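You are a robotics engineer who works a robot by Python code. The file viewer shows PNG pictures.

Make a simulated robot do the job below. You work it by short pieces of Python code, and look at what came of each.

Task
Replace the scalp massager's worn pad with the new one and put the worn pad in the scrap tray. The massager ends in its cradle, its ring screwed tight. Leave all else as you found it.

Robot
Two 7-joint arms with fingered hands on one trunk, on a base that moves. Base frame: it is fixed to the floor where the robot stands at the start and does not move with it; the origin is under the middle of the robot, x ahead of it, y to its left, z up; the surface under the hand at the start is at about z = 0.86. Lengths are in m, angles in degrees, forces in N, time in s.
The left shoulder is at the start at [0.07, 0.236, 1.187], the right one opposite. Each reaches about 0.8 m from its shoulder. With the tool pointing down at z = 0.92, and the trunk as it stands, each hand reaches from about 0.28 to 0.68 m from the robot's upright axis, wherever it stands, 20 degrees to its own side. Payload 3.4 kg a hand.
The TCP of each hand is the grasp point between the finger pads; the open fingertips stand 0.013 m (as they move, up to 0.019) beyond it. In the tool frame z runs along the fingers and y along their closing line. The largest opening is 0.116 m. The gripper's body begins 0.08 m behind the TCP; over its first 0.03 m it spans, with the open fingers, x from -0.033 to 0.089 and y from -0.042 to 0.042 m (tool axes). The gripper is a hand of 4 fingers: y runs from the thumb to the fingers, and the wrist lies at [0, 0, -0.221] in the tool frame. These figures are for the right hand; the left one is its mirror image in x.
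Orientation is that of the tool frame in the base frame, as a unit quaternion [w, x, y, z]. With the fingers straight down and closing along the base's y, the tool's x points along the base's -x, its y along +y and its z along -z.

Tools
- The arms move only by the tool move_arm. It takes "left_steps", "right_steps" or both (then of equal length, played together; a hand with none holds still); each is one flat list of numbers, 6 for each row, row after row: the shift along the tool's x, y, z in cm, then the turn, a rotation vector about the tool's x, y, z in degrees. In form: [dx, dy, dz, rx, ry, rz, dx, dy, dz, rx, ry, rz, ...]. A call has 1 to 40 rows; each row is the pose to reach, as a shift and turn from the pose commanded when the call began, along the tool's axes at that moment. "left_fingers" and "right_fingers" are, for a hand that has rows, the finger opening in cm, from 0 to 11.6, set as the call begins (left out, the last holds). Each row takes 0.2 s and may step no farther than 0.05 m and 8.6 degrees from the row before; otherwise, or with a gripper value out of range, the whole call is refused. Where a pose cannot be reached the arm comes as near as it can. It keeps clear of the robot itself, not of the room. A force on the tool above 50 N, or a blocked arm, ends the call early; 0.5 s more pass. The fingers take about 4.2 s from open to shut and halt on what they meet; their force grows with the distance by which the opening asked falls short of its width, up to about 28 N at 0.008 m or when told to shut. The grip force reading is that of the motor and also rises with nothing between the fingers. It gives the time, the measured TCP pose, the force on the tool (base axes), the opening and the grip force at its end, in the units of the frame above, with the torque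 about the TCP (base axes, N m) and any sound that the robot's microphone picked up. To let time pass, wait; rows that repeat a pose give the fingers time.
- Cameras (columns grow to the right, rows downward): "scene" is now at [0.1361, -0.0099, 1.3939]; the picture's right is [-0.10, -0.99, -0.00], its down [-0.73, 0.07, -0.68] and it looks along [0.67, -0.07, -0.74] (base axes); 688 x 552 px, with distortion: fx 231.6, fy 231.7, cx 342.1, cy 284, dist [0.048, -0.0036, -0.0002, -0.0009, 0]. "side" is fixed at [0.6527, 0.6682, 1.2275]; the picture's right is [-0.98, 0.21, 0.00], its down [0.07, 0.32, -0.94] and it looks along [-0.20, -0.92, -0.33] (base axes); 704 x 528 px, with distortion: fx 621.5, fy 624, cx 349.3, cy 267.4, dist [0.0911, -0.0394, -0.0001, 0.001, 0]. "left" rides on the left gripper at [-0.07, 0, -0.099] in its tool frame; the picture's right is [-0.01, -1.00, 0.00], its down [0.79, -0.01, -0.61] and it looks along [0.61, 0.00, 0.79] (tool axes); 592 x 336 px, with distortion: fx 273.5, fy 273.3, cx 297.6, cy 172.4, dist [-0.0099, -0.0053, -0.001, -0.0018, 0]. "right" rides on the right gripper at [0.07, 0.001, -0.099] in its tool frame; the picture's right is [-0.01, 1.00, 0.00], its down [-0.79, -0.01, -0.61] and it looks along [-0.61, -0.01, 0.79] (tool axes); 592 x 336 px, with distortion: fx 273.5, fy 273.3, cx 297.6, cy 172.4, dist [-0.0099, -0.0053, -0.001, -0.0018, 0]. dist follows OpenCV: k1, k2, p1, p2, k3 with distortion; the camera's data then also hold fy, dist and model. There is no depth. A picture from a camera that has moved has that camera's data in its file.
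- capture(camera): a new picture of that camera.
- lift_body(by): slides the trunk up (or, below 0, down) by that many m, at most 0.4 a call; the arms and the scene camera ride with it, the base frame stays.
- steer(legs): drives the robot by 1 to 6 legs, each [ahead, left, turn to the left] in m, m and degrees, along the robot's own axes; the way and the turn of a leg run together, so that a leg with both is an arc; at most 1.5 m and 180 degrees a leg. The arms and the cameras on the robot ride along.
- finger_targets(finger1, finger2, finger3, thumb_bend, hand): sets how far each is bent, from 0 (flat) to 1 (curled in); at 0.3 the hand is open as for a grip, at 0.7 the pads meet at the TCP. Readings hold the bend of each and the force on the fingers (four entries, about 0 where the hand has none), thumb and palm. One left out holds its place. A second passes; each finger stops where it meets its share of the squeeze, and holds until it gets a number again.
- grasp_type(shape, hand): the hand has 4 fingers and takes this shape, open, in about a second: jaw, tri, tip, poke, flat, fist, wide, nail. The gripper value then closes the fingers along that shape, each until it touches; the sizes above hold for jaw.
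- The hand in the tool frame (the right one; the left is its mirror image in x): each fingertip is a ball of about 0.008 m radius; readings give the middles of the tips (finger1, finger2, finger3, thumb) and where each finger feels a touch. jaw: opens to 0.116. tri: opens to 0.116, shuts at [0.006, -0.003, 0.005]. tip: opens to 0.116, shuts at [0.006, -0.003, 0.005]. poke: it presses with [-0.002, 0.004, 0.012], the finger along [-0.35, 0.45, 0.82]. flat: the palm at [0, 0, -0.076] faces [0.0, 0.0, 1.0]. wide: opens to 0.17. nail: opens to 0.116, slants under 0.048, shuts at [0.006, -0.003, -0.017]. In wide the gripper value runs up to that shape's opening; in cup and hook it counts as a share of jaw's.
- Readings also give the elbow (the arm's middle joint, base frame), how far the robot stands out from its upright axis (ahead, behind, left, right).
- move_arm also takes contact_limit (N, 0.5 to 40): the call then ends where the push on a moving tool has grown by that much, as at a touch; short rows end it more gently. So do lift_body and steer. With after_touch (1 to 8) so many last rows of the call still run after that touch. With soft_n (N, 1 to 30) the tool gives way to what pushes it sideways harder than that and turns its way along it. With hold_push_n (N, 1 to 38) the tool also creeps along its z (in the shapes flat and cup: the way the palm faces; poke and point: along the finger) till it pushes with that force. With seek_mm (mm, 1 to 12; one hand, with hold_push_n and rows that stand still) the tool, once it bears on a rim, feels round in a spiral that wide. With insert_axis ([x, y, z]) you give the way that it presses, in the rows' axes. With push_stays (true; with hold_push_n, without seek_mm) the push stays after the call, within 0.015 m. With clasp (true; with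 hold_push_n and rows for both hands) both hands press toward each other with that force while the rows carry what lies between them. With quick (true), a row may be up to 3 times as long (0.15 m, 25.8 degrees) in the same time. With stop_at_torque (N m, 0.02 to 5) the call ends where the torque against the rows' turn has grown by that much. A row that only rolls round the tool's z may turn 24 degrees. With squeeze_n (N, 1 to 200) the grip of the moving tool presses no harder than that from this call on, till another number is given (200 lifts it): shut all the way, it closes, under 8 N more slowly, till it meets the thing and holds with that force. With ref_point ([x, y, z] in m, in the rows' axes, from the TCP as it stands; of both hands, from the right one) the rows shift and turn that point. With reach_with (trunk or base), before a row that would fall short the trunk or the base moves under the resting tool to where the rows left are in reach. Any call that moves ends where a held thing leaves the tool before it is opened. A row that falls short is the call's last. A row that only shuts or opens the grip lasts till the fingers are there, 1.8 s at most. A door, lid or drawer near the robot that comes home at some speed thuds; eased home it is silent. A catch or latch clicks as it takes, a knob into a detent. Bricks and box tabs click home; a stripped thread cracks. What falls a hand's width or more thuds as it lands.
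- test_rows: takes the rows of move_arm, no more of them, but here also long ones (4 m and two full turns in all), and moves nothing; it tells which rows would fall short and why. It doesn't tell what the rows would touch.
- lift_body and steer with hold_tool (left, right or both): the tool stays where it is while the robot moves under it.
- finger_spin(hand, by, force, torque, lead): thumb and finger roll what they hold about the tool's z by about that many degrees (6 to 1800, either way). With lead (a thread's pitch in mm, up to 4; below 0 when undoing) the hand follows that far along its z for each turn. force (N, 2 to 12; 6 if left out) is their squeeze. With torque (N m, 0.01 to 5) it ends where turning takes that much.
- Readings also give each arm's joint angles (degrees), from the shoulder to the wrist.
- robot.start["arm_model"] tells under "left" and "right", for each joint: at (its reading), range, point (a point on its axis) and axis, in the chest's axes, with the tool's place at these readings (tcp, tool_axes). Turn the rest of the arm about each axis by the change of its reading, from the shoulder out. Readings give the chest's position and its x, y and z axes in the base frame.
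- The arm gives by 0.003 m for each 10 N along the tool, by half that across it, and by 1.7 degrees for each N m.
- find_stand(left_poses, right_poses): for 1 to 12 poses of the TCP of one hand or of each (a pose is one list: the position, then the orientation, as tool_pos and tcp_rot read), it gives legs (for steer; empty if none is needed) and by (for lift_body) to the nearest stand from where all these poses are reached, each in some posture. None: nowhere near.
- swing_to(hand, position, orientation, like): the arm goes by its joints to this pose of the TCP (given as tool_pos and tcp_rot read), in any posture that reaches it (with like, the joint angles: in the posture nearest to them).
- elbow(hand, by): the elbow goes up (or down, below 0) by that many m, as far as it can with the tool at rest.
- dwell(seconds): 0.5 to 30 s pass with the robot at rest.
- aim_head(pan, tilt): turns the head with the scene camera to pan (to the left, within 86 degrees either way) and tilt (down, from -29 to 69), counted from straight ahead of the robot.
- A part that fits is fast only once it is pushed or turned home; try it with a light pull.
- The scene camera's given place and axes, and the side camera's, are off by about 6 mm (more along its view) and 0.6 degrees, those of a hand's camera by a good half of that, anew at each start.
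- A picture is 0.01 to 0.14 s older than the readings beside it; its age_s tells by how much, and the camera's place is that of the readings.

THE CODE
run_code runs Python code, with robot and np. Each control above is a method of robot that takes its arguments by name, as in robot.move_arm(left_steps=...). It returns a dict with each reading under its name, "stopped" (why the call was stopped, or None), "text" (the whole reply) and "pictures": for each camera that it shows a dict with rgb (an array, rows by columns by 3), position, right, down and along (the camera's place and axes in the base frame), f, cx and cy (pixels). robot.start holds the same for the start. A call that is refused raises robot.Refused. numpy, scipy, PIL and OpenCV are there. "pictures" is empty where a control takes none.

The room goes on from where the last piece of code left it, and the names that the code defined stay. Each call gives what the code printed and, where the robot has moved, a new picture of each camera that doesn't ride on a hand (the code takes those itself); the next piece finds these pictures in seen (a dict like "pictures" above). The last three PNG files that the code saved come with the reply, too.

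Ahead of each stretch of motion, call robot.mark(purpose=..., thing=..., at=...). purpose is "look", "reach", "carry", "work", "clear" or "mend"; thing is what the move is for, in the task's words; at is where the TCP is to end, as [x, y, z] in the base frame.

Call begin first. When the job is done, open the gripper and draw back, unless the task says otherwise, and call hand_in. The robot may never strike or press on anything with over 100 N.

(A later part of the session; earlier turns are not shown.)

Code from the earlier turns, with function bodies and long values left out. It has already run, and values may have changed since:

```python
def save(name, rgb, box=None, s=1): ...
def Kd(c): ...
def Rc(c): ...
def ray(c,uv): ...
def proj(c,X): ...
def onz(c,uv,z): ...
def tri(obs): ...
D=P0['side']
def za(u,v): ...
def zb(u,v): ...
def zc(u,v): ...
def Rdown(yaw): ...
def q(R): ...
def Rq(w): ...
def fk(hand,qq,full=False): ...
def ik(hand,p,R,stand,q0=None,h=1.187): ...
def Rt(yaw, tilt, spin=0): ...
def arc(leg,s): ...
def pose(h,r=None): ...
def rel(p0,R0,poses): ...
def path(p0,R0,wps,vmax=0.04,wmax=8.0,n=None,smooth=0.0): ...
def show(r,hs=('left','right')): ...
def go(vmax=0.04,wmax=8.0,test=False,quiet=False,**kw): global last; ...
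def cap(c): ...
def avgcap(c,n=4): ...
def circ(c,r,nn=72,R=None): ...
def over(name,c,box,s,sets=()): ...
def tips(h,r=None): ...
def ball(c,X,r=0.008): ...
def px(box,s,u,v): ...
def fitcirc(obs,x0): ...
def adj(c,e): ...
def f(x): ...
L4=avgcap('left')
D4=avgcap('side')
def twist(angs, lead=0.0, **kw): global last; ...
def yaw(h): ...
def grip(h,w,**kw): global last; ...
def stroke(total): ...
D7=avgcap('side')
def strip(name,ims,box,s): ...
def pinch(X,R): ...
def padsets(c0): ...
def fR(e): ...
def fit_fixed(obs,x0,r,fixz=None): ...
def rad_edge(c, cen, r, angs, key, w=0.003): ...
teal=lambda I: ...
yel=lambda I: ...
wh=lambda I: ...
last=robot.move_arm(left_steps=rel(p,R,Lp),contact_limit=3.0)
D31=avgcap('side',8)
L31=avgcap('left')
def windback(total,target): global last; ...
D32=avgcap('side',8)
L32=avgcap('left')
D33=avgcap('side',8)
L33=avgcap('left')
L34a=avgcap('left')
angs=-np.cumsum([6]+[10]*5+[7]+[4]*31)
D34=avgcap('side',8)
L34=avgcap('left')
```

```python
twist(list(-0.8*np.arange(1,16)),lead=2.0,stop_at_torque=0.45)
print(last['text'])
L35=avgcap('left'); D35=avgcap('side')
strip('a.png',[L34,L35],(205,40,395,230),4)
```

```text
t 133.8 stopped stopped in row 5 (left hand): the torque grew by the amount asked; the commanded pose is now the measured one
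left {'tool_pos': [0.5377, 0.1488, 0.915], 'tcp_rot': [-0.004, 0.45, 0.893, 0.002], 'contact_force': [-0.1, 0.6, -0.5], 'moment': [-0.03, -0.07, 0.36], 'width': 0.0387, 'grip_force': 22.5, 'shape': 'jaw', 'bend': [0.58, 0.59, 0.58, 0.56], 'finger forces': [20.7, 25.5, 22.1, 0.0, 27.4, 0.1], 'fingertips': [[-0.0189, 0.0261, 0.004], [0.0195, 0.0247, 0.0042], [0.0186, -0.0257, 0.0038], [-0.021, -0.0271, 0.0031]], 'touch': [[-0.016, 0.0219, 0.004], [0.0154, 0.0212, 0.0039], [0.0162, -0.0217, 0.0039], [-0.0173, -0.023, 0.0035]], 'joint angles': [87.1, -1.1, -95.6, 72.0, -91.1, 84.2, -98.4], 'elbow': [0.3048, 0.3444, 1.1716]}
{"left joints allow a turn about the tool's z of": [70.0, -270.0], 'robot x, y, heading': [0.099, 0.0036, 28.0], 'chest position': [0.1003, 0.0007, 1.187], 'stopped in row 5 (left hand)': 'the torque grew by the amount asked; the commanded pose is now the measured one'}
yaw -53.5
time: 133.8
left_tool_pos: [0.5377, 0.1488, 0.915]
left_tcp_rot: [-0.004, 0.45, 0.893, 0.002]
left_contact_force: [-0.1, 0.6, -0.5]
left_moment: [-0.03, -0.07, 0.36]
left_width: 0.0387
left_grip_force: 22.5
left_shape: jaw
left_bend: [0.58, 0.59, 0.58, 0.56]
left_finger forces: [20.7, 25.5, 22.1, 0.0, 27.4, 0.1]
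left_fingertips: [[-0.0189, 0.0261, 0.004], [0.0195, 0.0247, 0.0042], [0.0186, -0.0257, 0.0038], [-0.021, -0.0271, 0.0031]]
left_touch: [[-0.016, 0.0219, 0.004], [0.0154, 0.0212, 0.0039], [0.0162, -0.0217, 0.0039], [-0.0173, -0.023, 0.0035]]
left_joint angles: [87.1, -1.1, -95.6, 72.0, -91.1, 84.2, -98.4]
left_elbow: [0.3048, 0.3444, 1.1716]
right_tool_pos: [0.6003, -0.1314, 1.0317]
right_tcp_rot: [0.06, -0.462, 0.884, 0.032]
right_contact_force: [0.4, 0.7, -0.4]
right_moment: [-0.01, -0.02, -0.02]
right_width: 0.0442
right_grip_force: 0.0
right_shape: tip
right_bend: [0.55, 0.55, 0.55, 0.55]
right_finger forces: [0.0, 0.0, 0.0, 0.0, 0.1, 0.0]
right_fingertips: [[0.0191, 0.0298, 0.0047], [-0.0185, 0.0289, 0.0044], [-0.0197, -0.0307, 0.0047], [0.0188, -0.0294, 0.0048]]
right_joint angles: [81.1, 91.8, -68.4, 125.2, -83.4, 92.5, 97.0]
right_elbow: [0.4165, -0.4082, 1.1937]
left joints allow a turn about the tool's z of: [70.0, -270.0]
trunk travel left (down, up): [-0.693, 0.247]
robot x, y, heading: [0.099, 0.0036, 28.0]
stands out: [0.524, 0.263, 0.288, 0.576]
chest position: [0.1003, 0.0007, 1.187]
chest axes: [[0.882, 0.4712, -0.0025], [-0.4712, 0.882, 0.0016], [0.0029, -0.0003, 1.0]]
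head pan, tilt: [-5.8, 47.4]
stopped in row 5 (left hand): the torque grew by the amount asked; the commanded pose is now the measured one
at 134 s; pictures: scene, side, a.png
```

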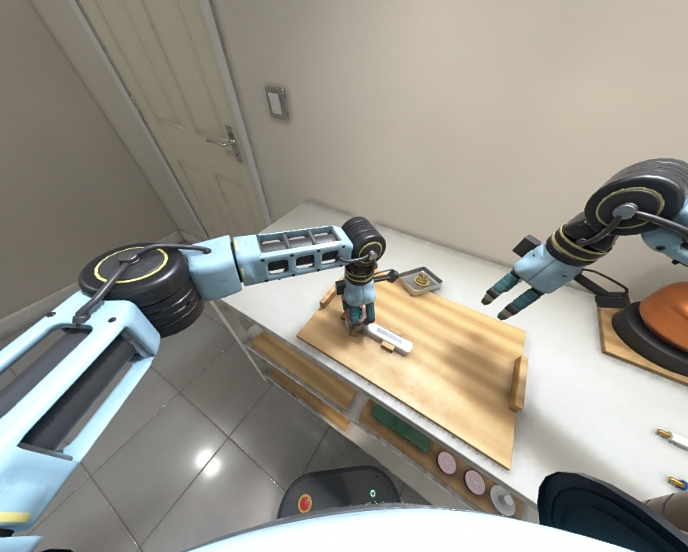

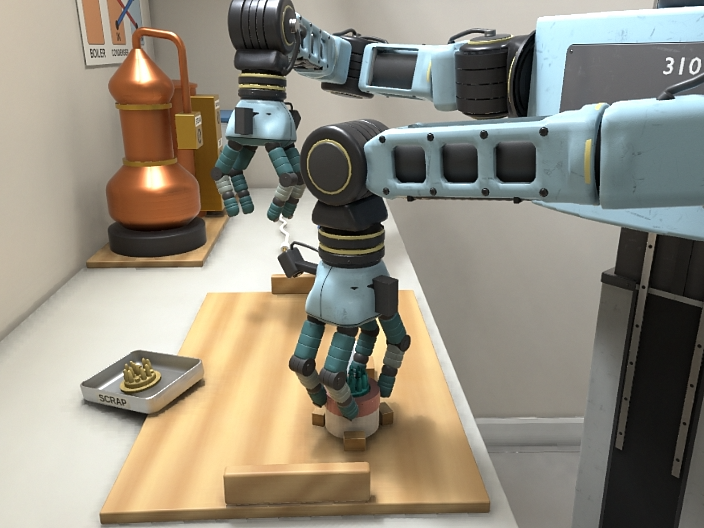

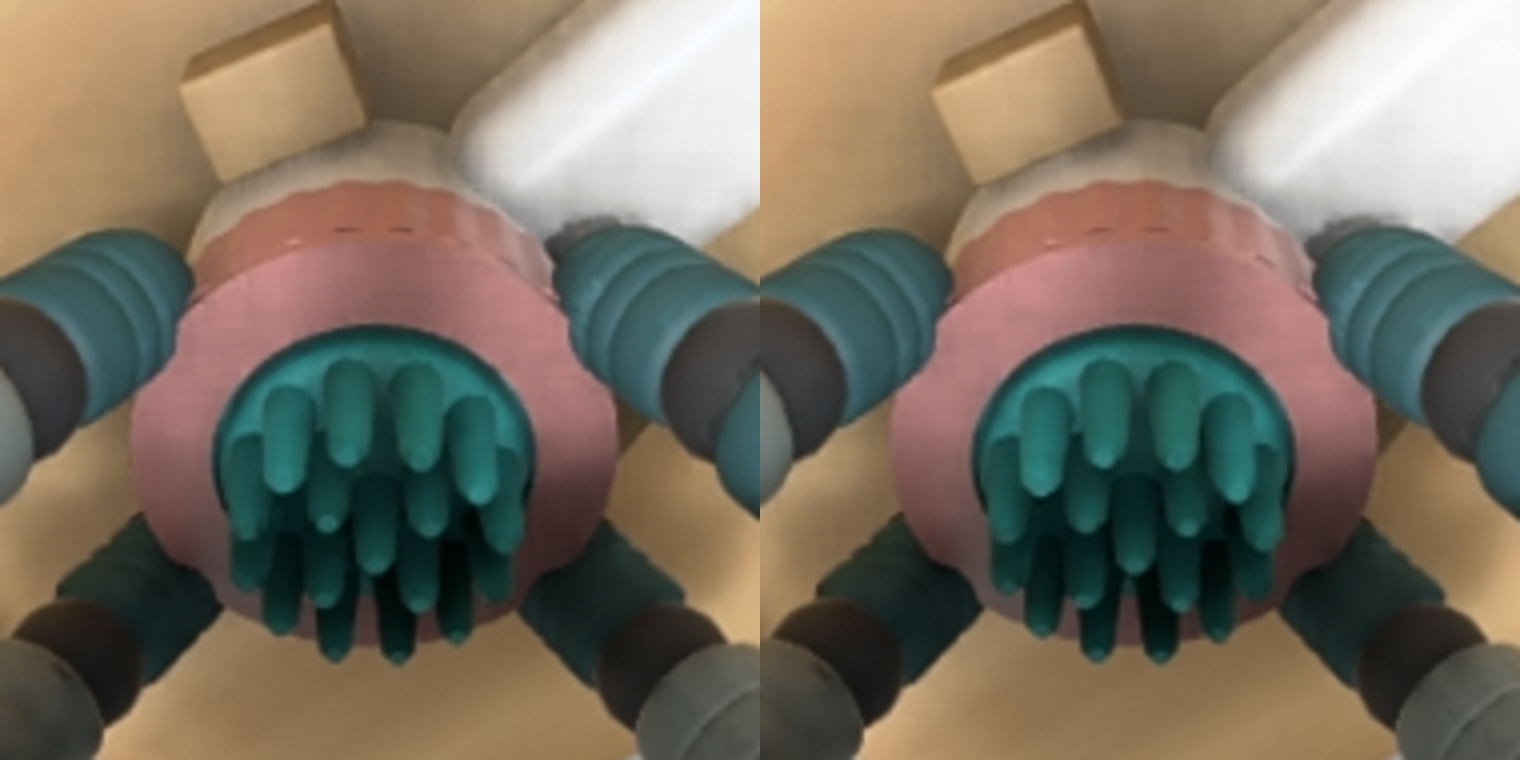

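```python
robot.mark(purpose='clear',thing="massager's ring",at=[0.46,0.22,1.05])
grip('left',5.6)
p,R=pose('left')
go(left=[(p+[0,0,0.045],R),([0.46,0.22,1.05],R)],vmax=0.03,left_fingers=9.0)
D36=avgcap('side',8); S36=avgcap('scene')
strip('a.png',[D,D36],(300,330,410,460),6)
strip('b.png',[D,D36],(70,335,220,430),5)
```

```text
t 134.8 stopped None
left {'tool_pos': [0.5378, 0.1487, 0.9154], 'tcp_rot': [-0.005, 0.456, 0.89, 0.001], 'contact_force': [0.3, 0.1, 0.2], 'mean force': [-0.32, 0.23, -0.15], 'moment': [0.02, 0.02, 0.0], 'width': 0.0563, 'grip_force': 0.1, 'shape': 'jaw', 'bend': [0.51, 0.5, 0.51, 0.5], 'finger forces': [0.0, 0.0, 0.1, 0.0, 0.0, 0.0], 'fingertips': [[-0.0189, 0.0355, 0.004], [0.0195, 0.0364, 0.0046], [0.0191, -0.0367, 0.0035], [-0.0182, -0.0375, 0.0036]], 'joint angles': [87.2, -1.1, -95.5, 71.9, -91.0, 84.3, -99.1], 'elbow': [0.3048, 0.3444, 1.1716]}
{"left joints allow a turn about the tool's z of": [70.0, -270.0], 'robot x, y, heading': [0.0989, 0.0036, 28.0], 'chest position': [0.1003, 0.0006, 1.1871]}
t 137.1 stopped None
left {'tool_pos': [0.4613, 0.2198, 1.0493], 'tcp_rot': [-0.004, 0.456, 0.89, 0.001], 'contact_force': [-0.2, 0.7, 0.0], 'moment': [-0.01, -0.01, 0.02], 'width': 0.0892, 'grip_force': 0.1, 'shape': 'jaw', 'bend': [0.39, 0.39, 0.39, 0.39], 'finger forces': [0.0, 0.0, 0.1, 0.1, 0.0, 0.0], 'fingertips': [[-0.0192, 0.0533, 0.0039], [0.0193, 0.0531, 0.0043], [0.0193, -0.0534, 0.0042], [-0.0191, -0.0532, 0.0038]], 'joint angles': [98.7, 21.4, -84.7, 98.6, -80.7, 97.4, -94.1], 'elbow': [0.2446, 0.4314, 1.2288]}
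{"left joints allow a turn about the tool's z of": [70.0, -270.0], 'robot x, y, heading': [0.0989, 0.0036, 28.0], 'chest position': [0.1, 0.001, 1.187]}
at 137 s; pictures: scene, side, a.png, b.png
```

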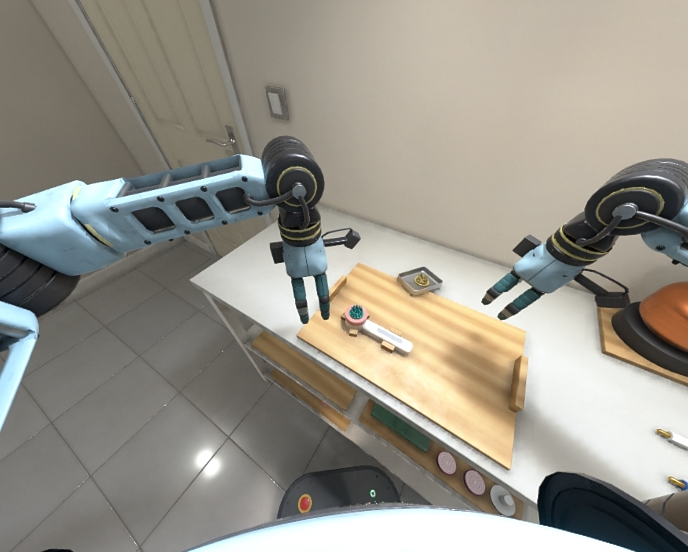

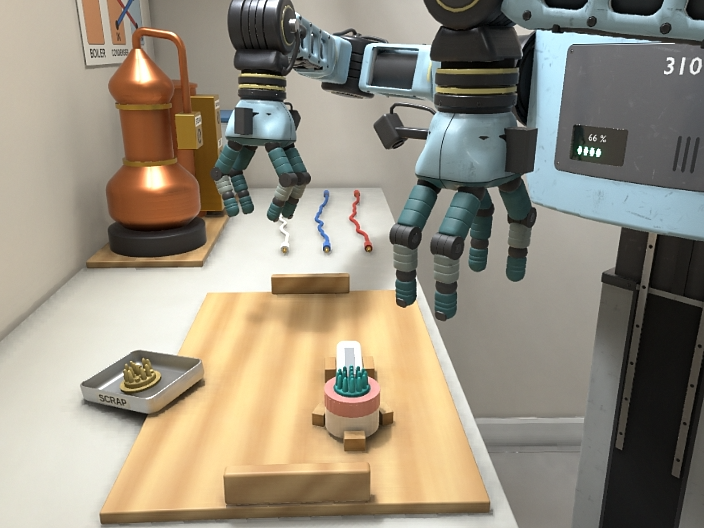

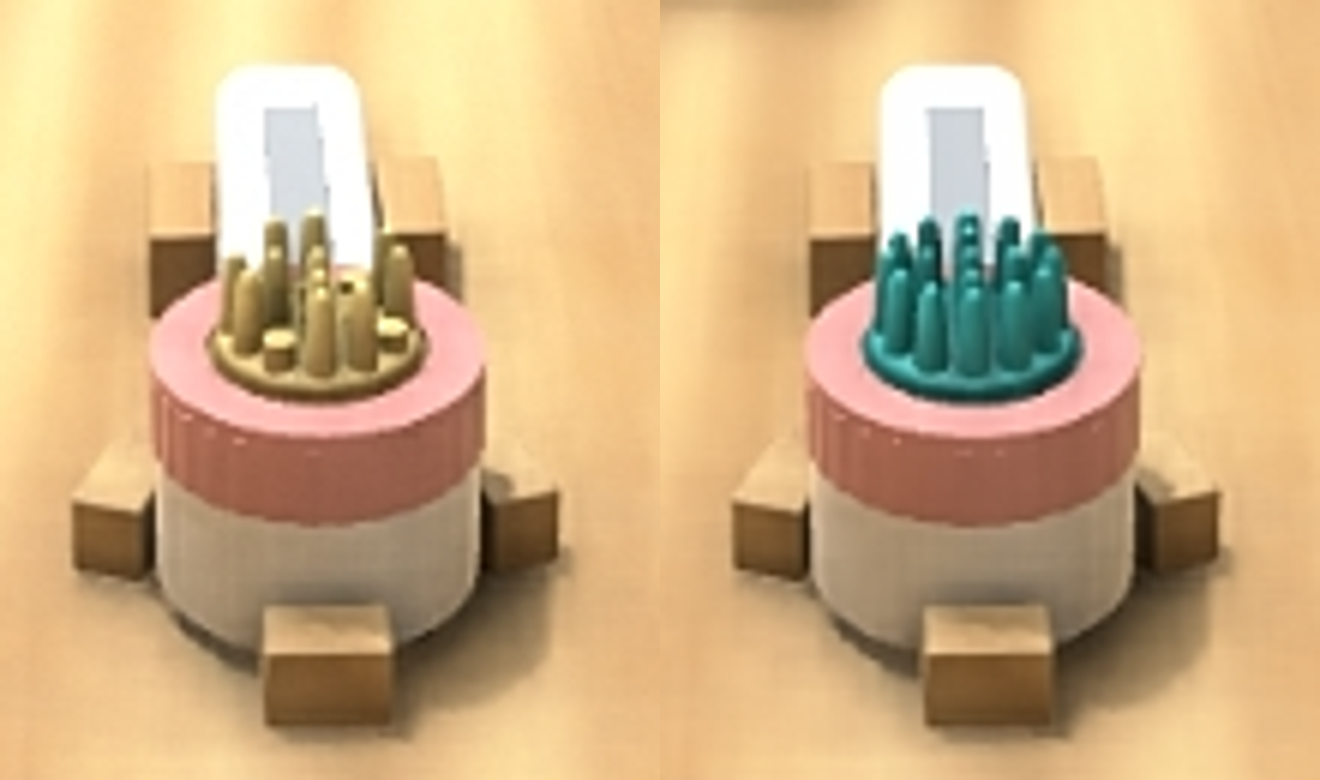

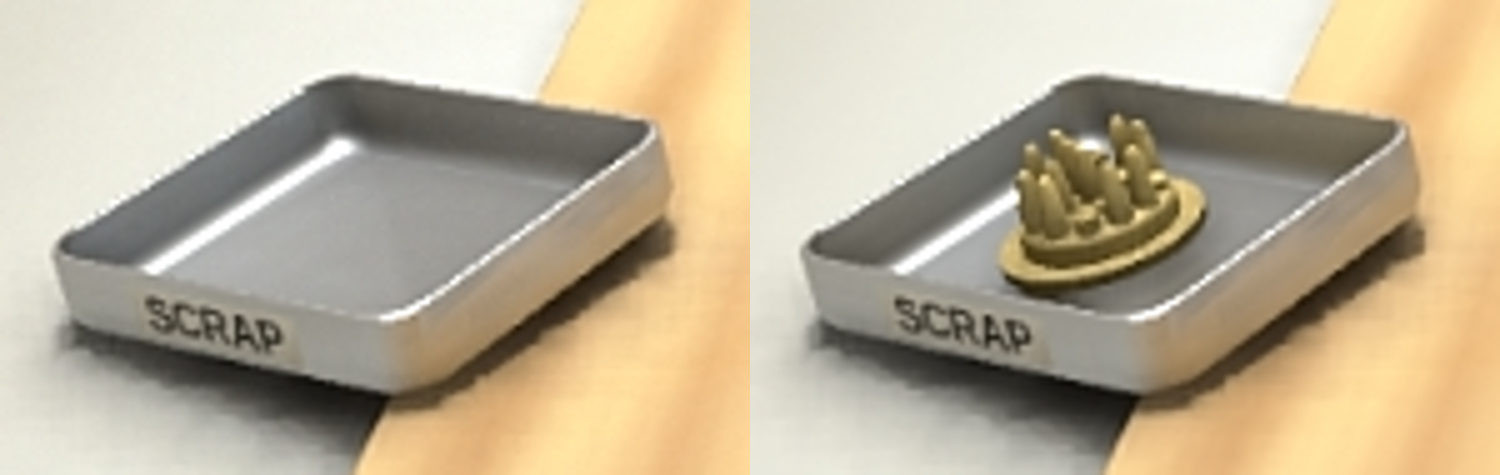

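Request:
hand_in()

```text
Handed in.
```

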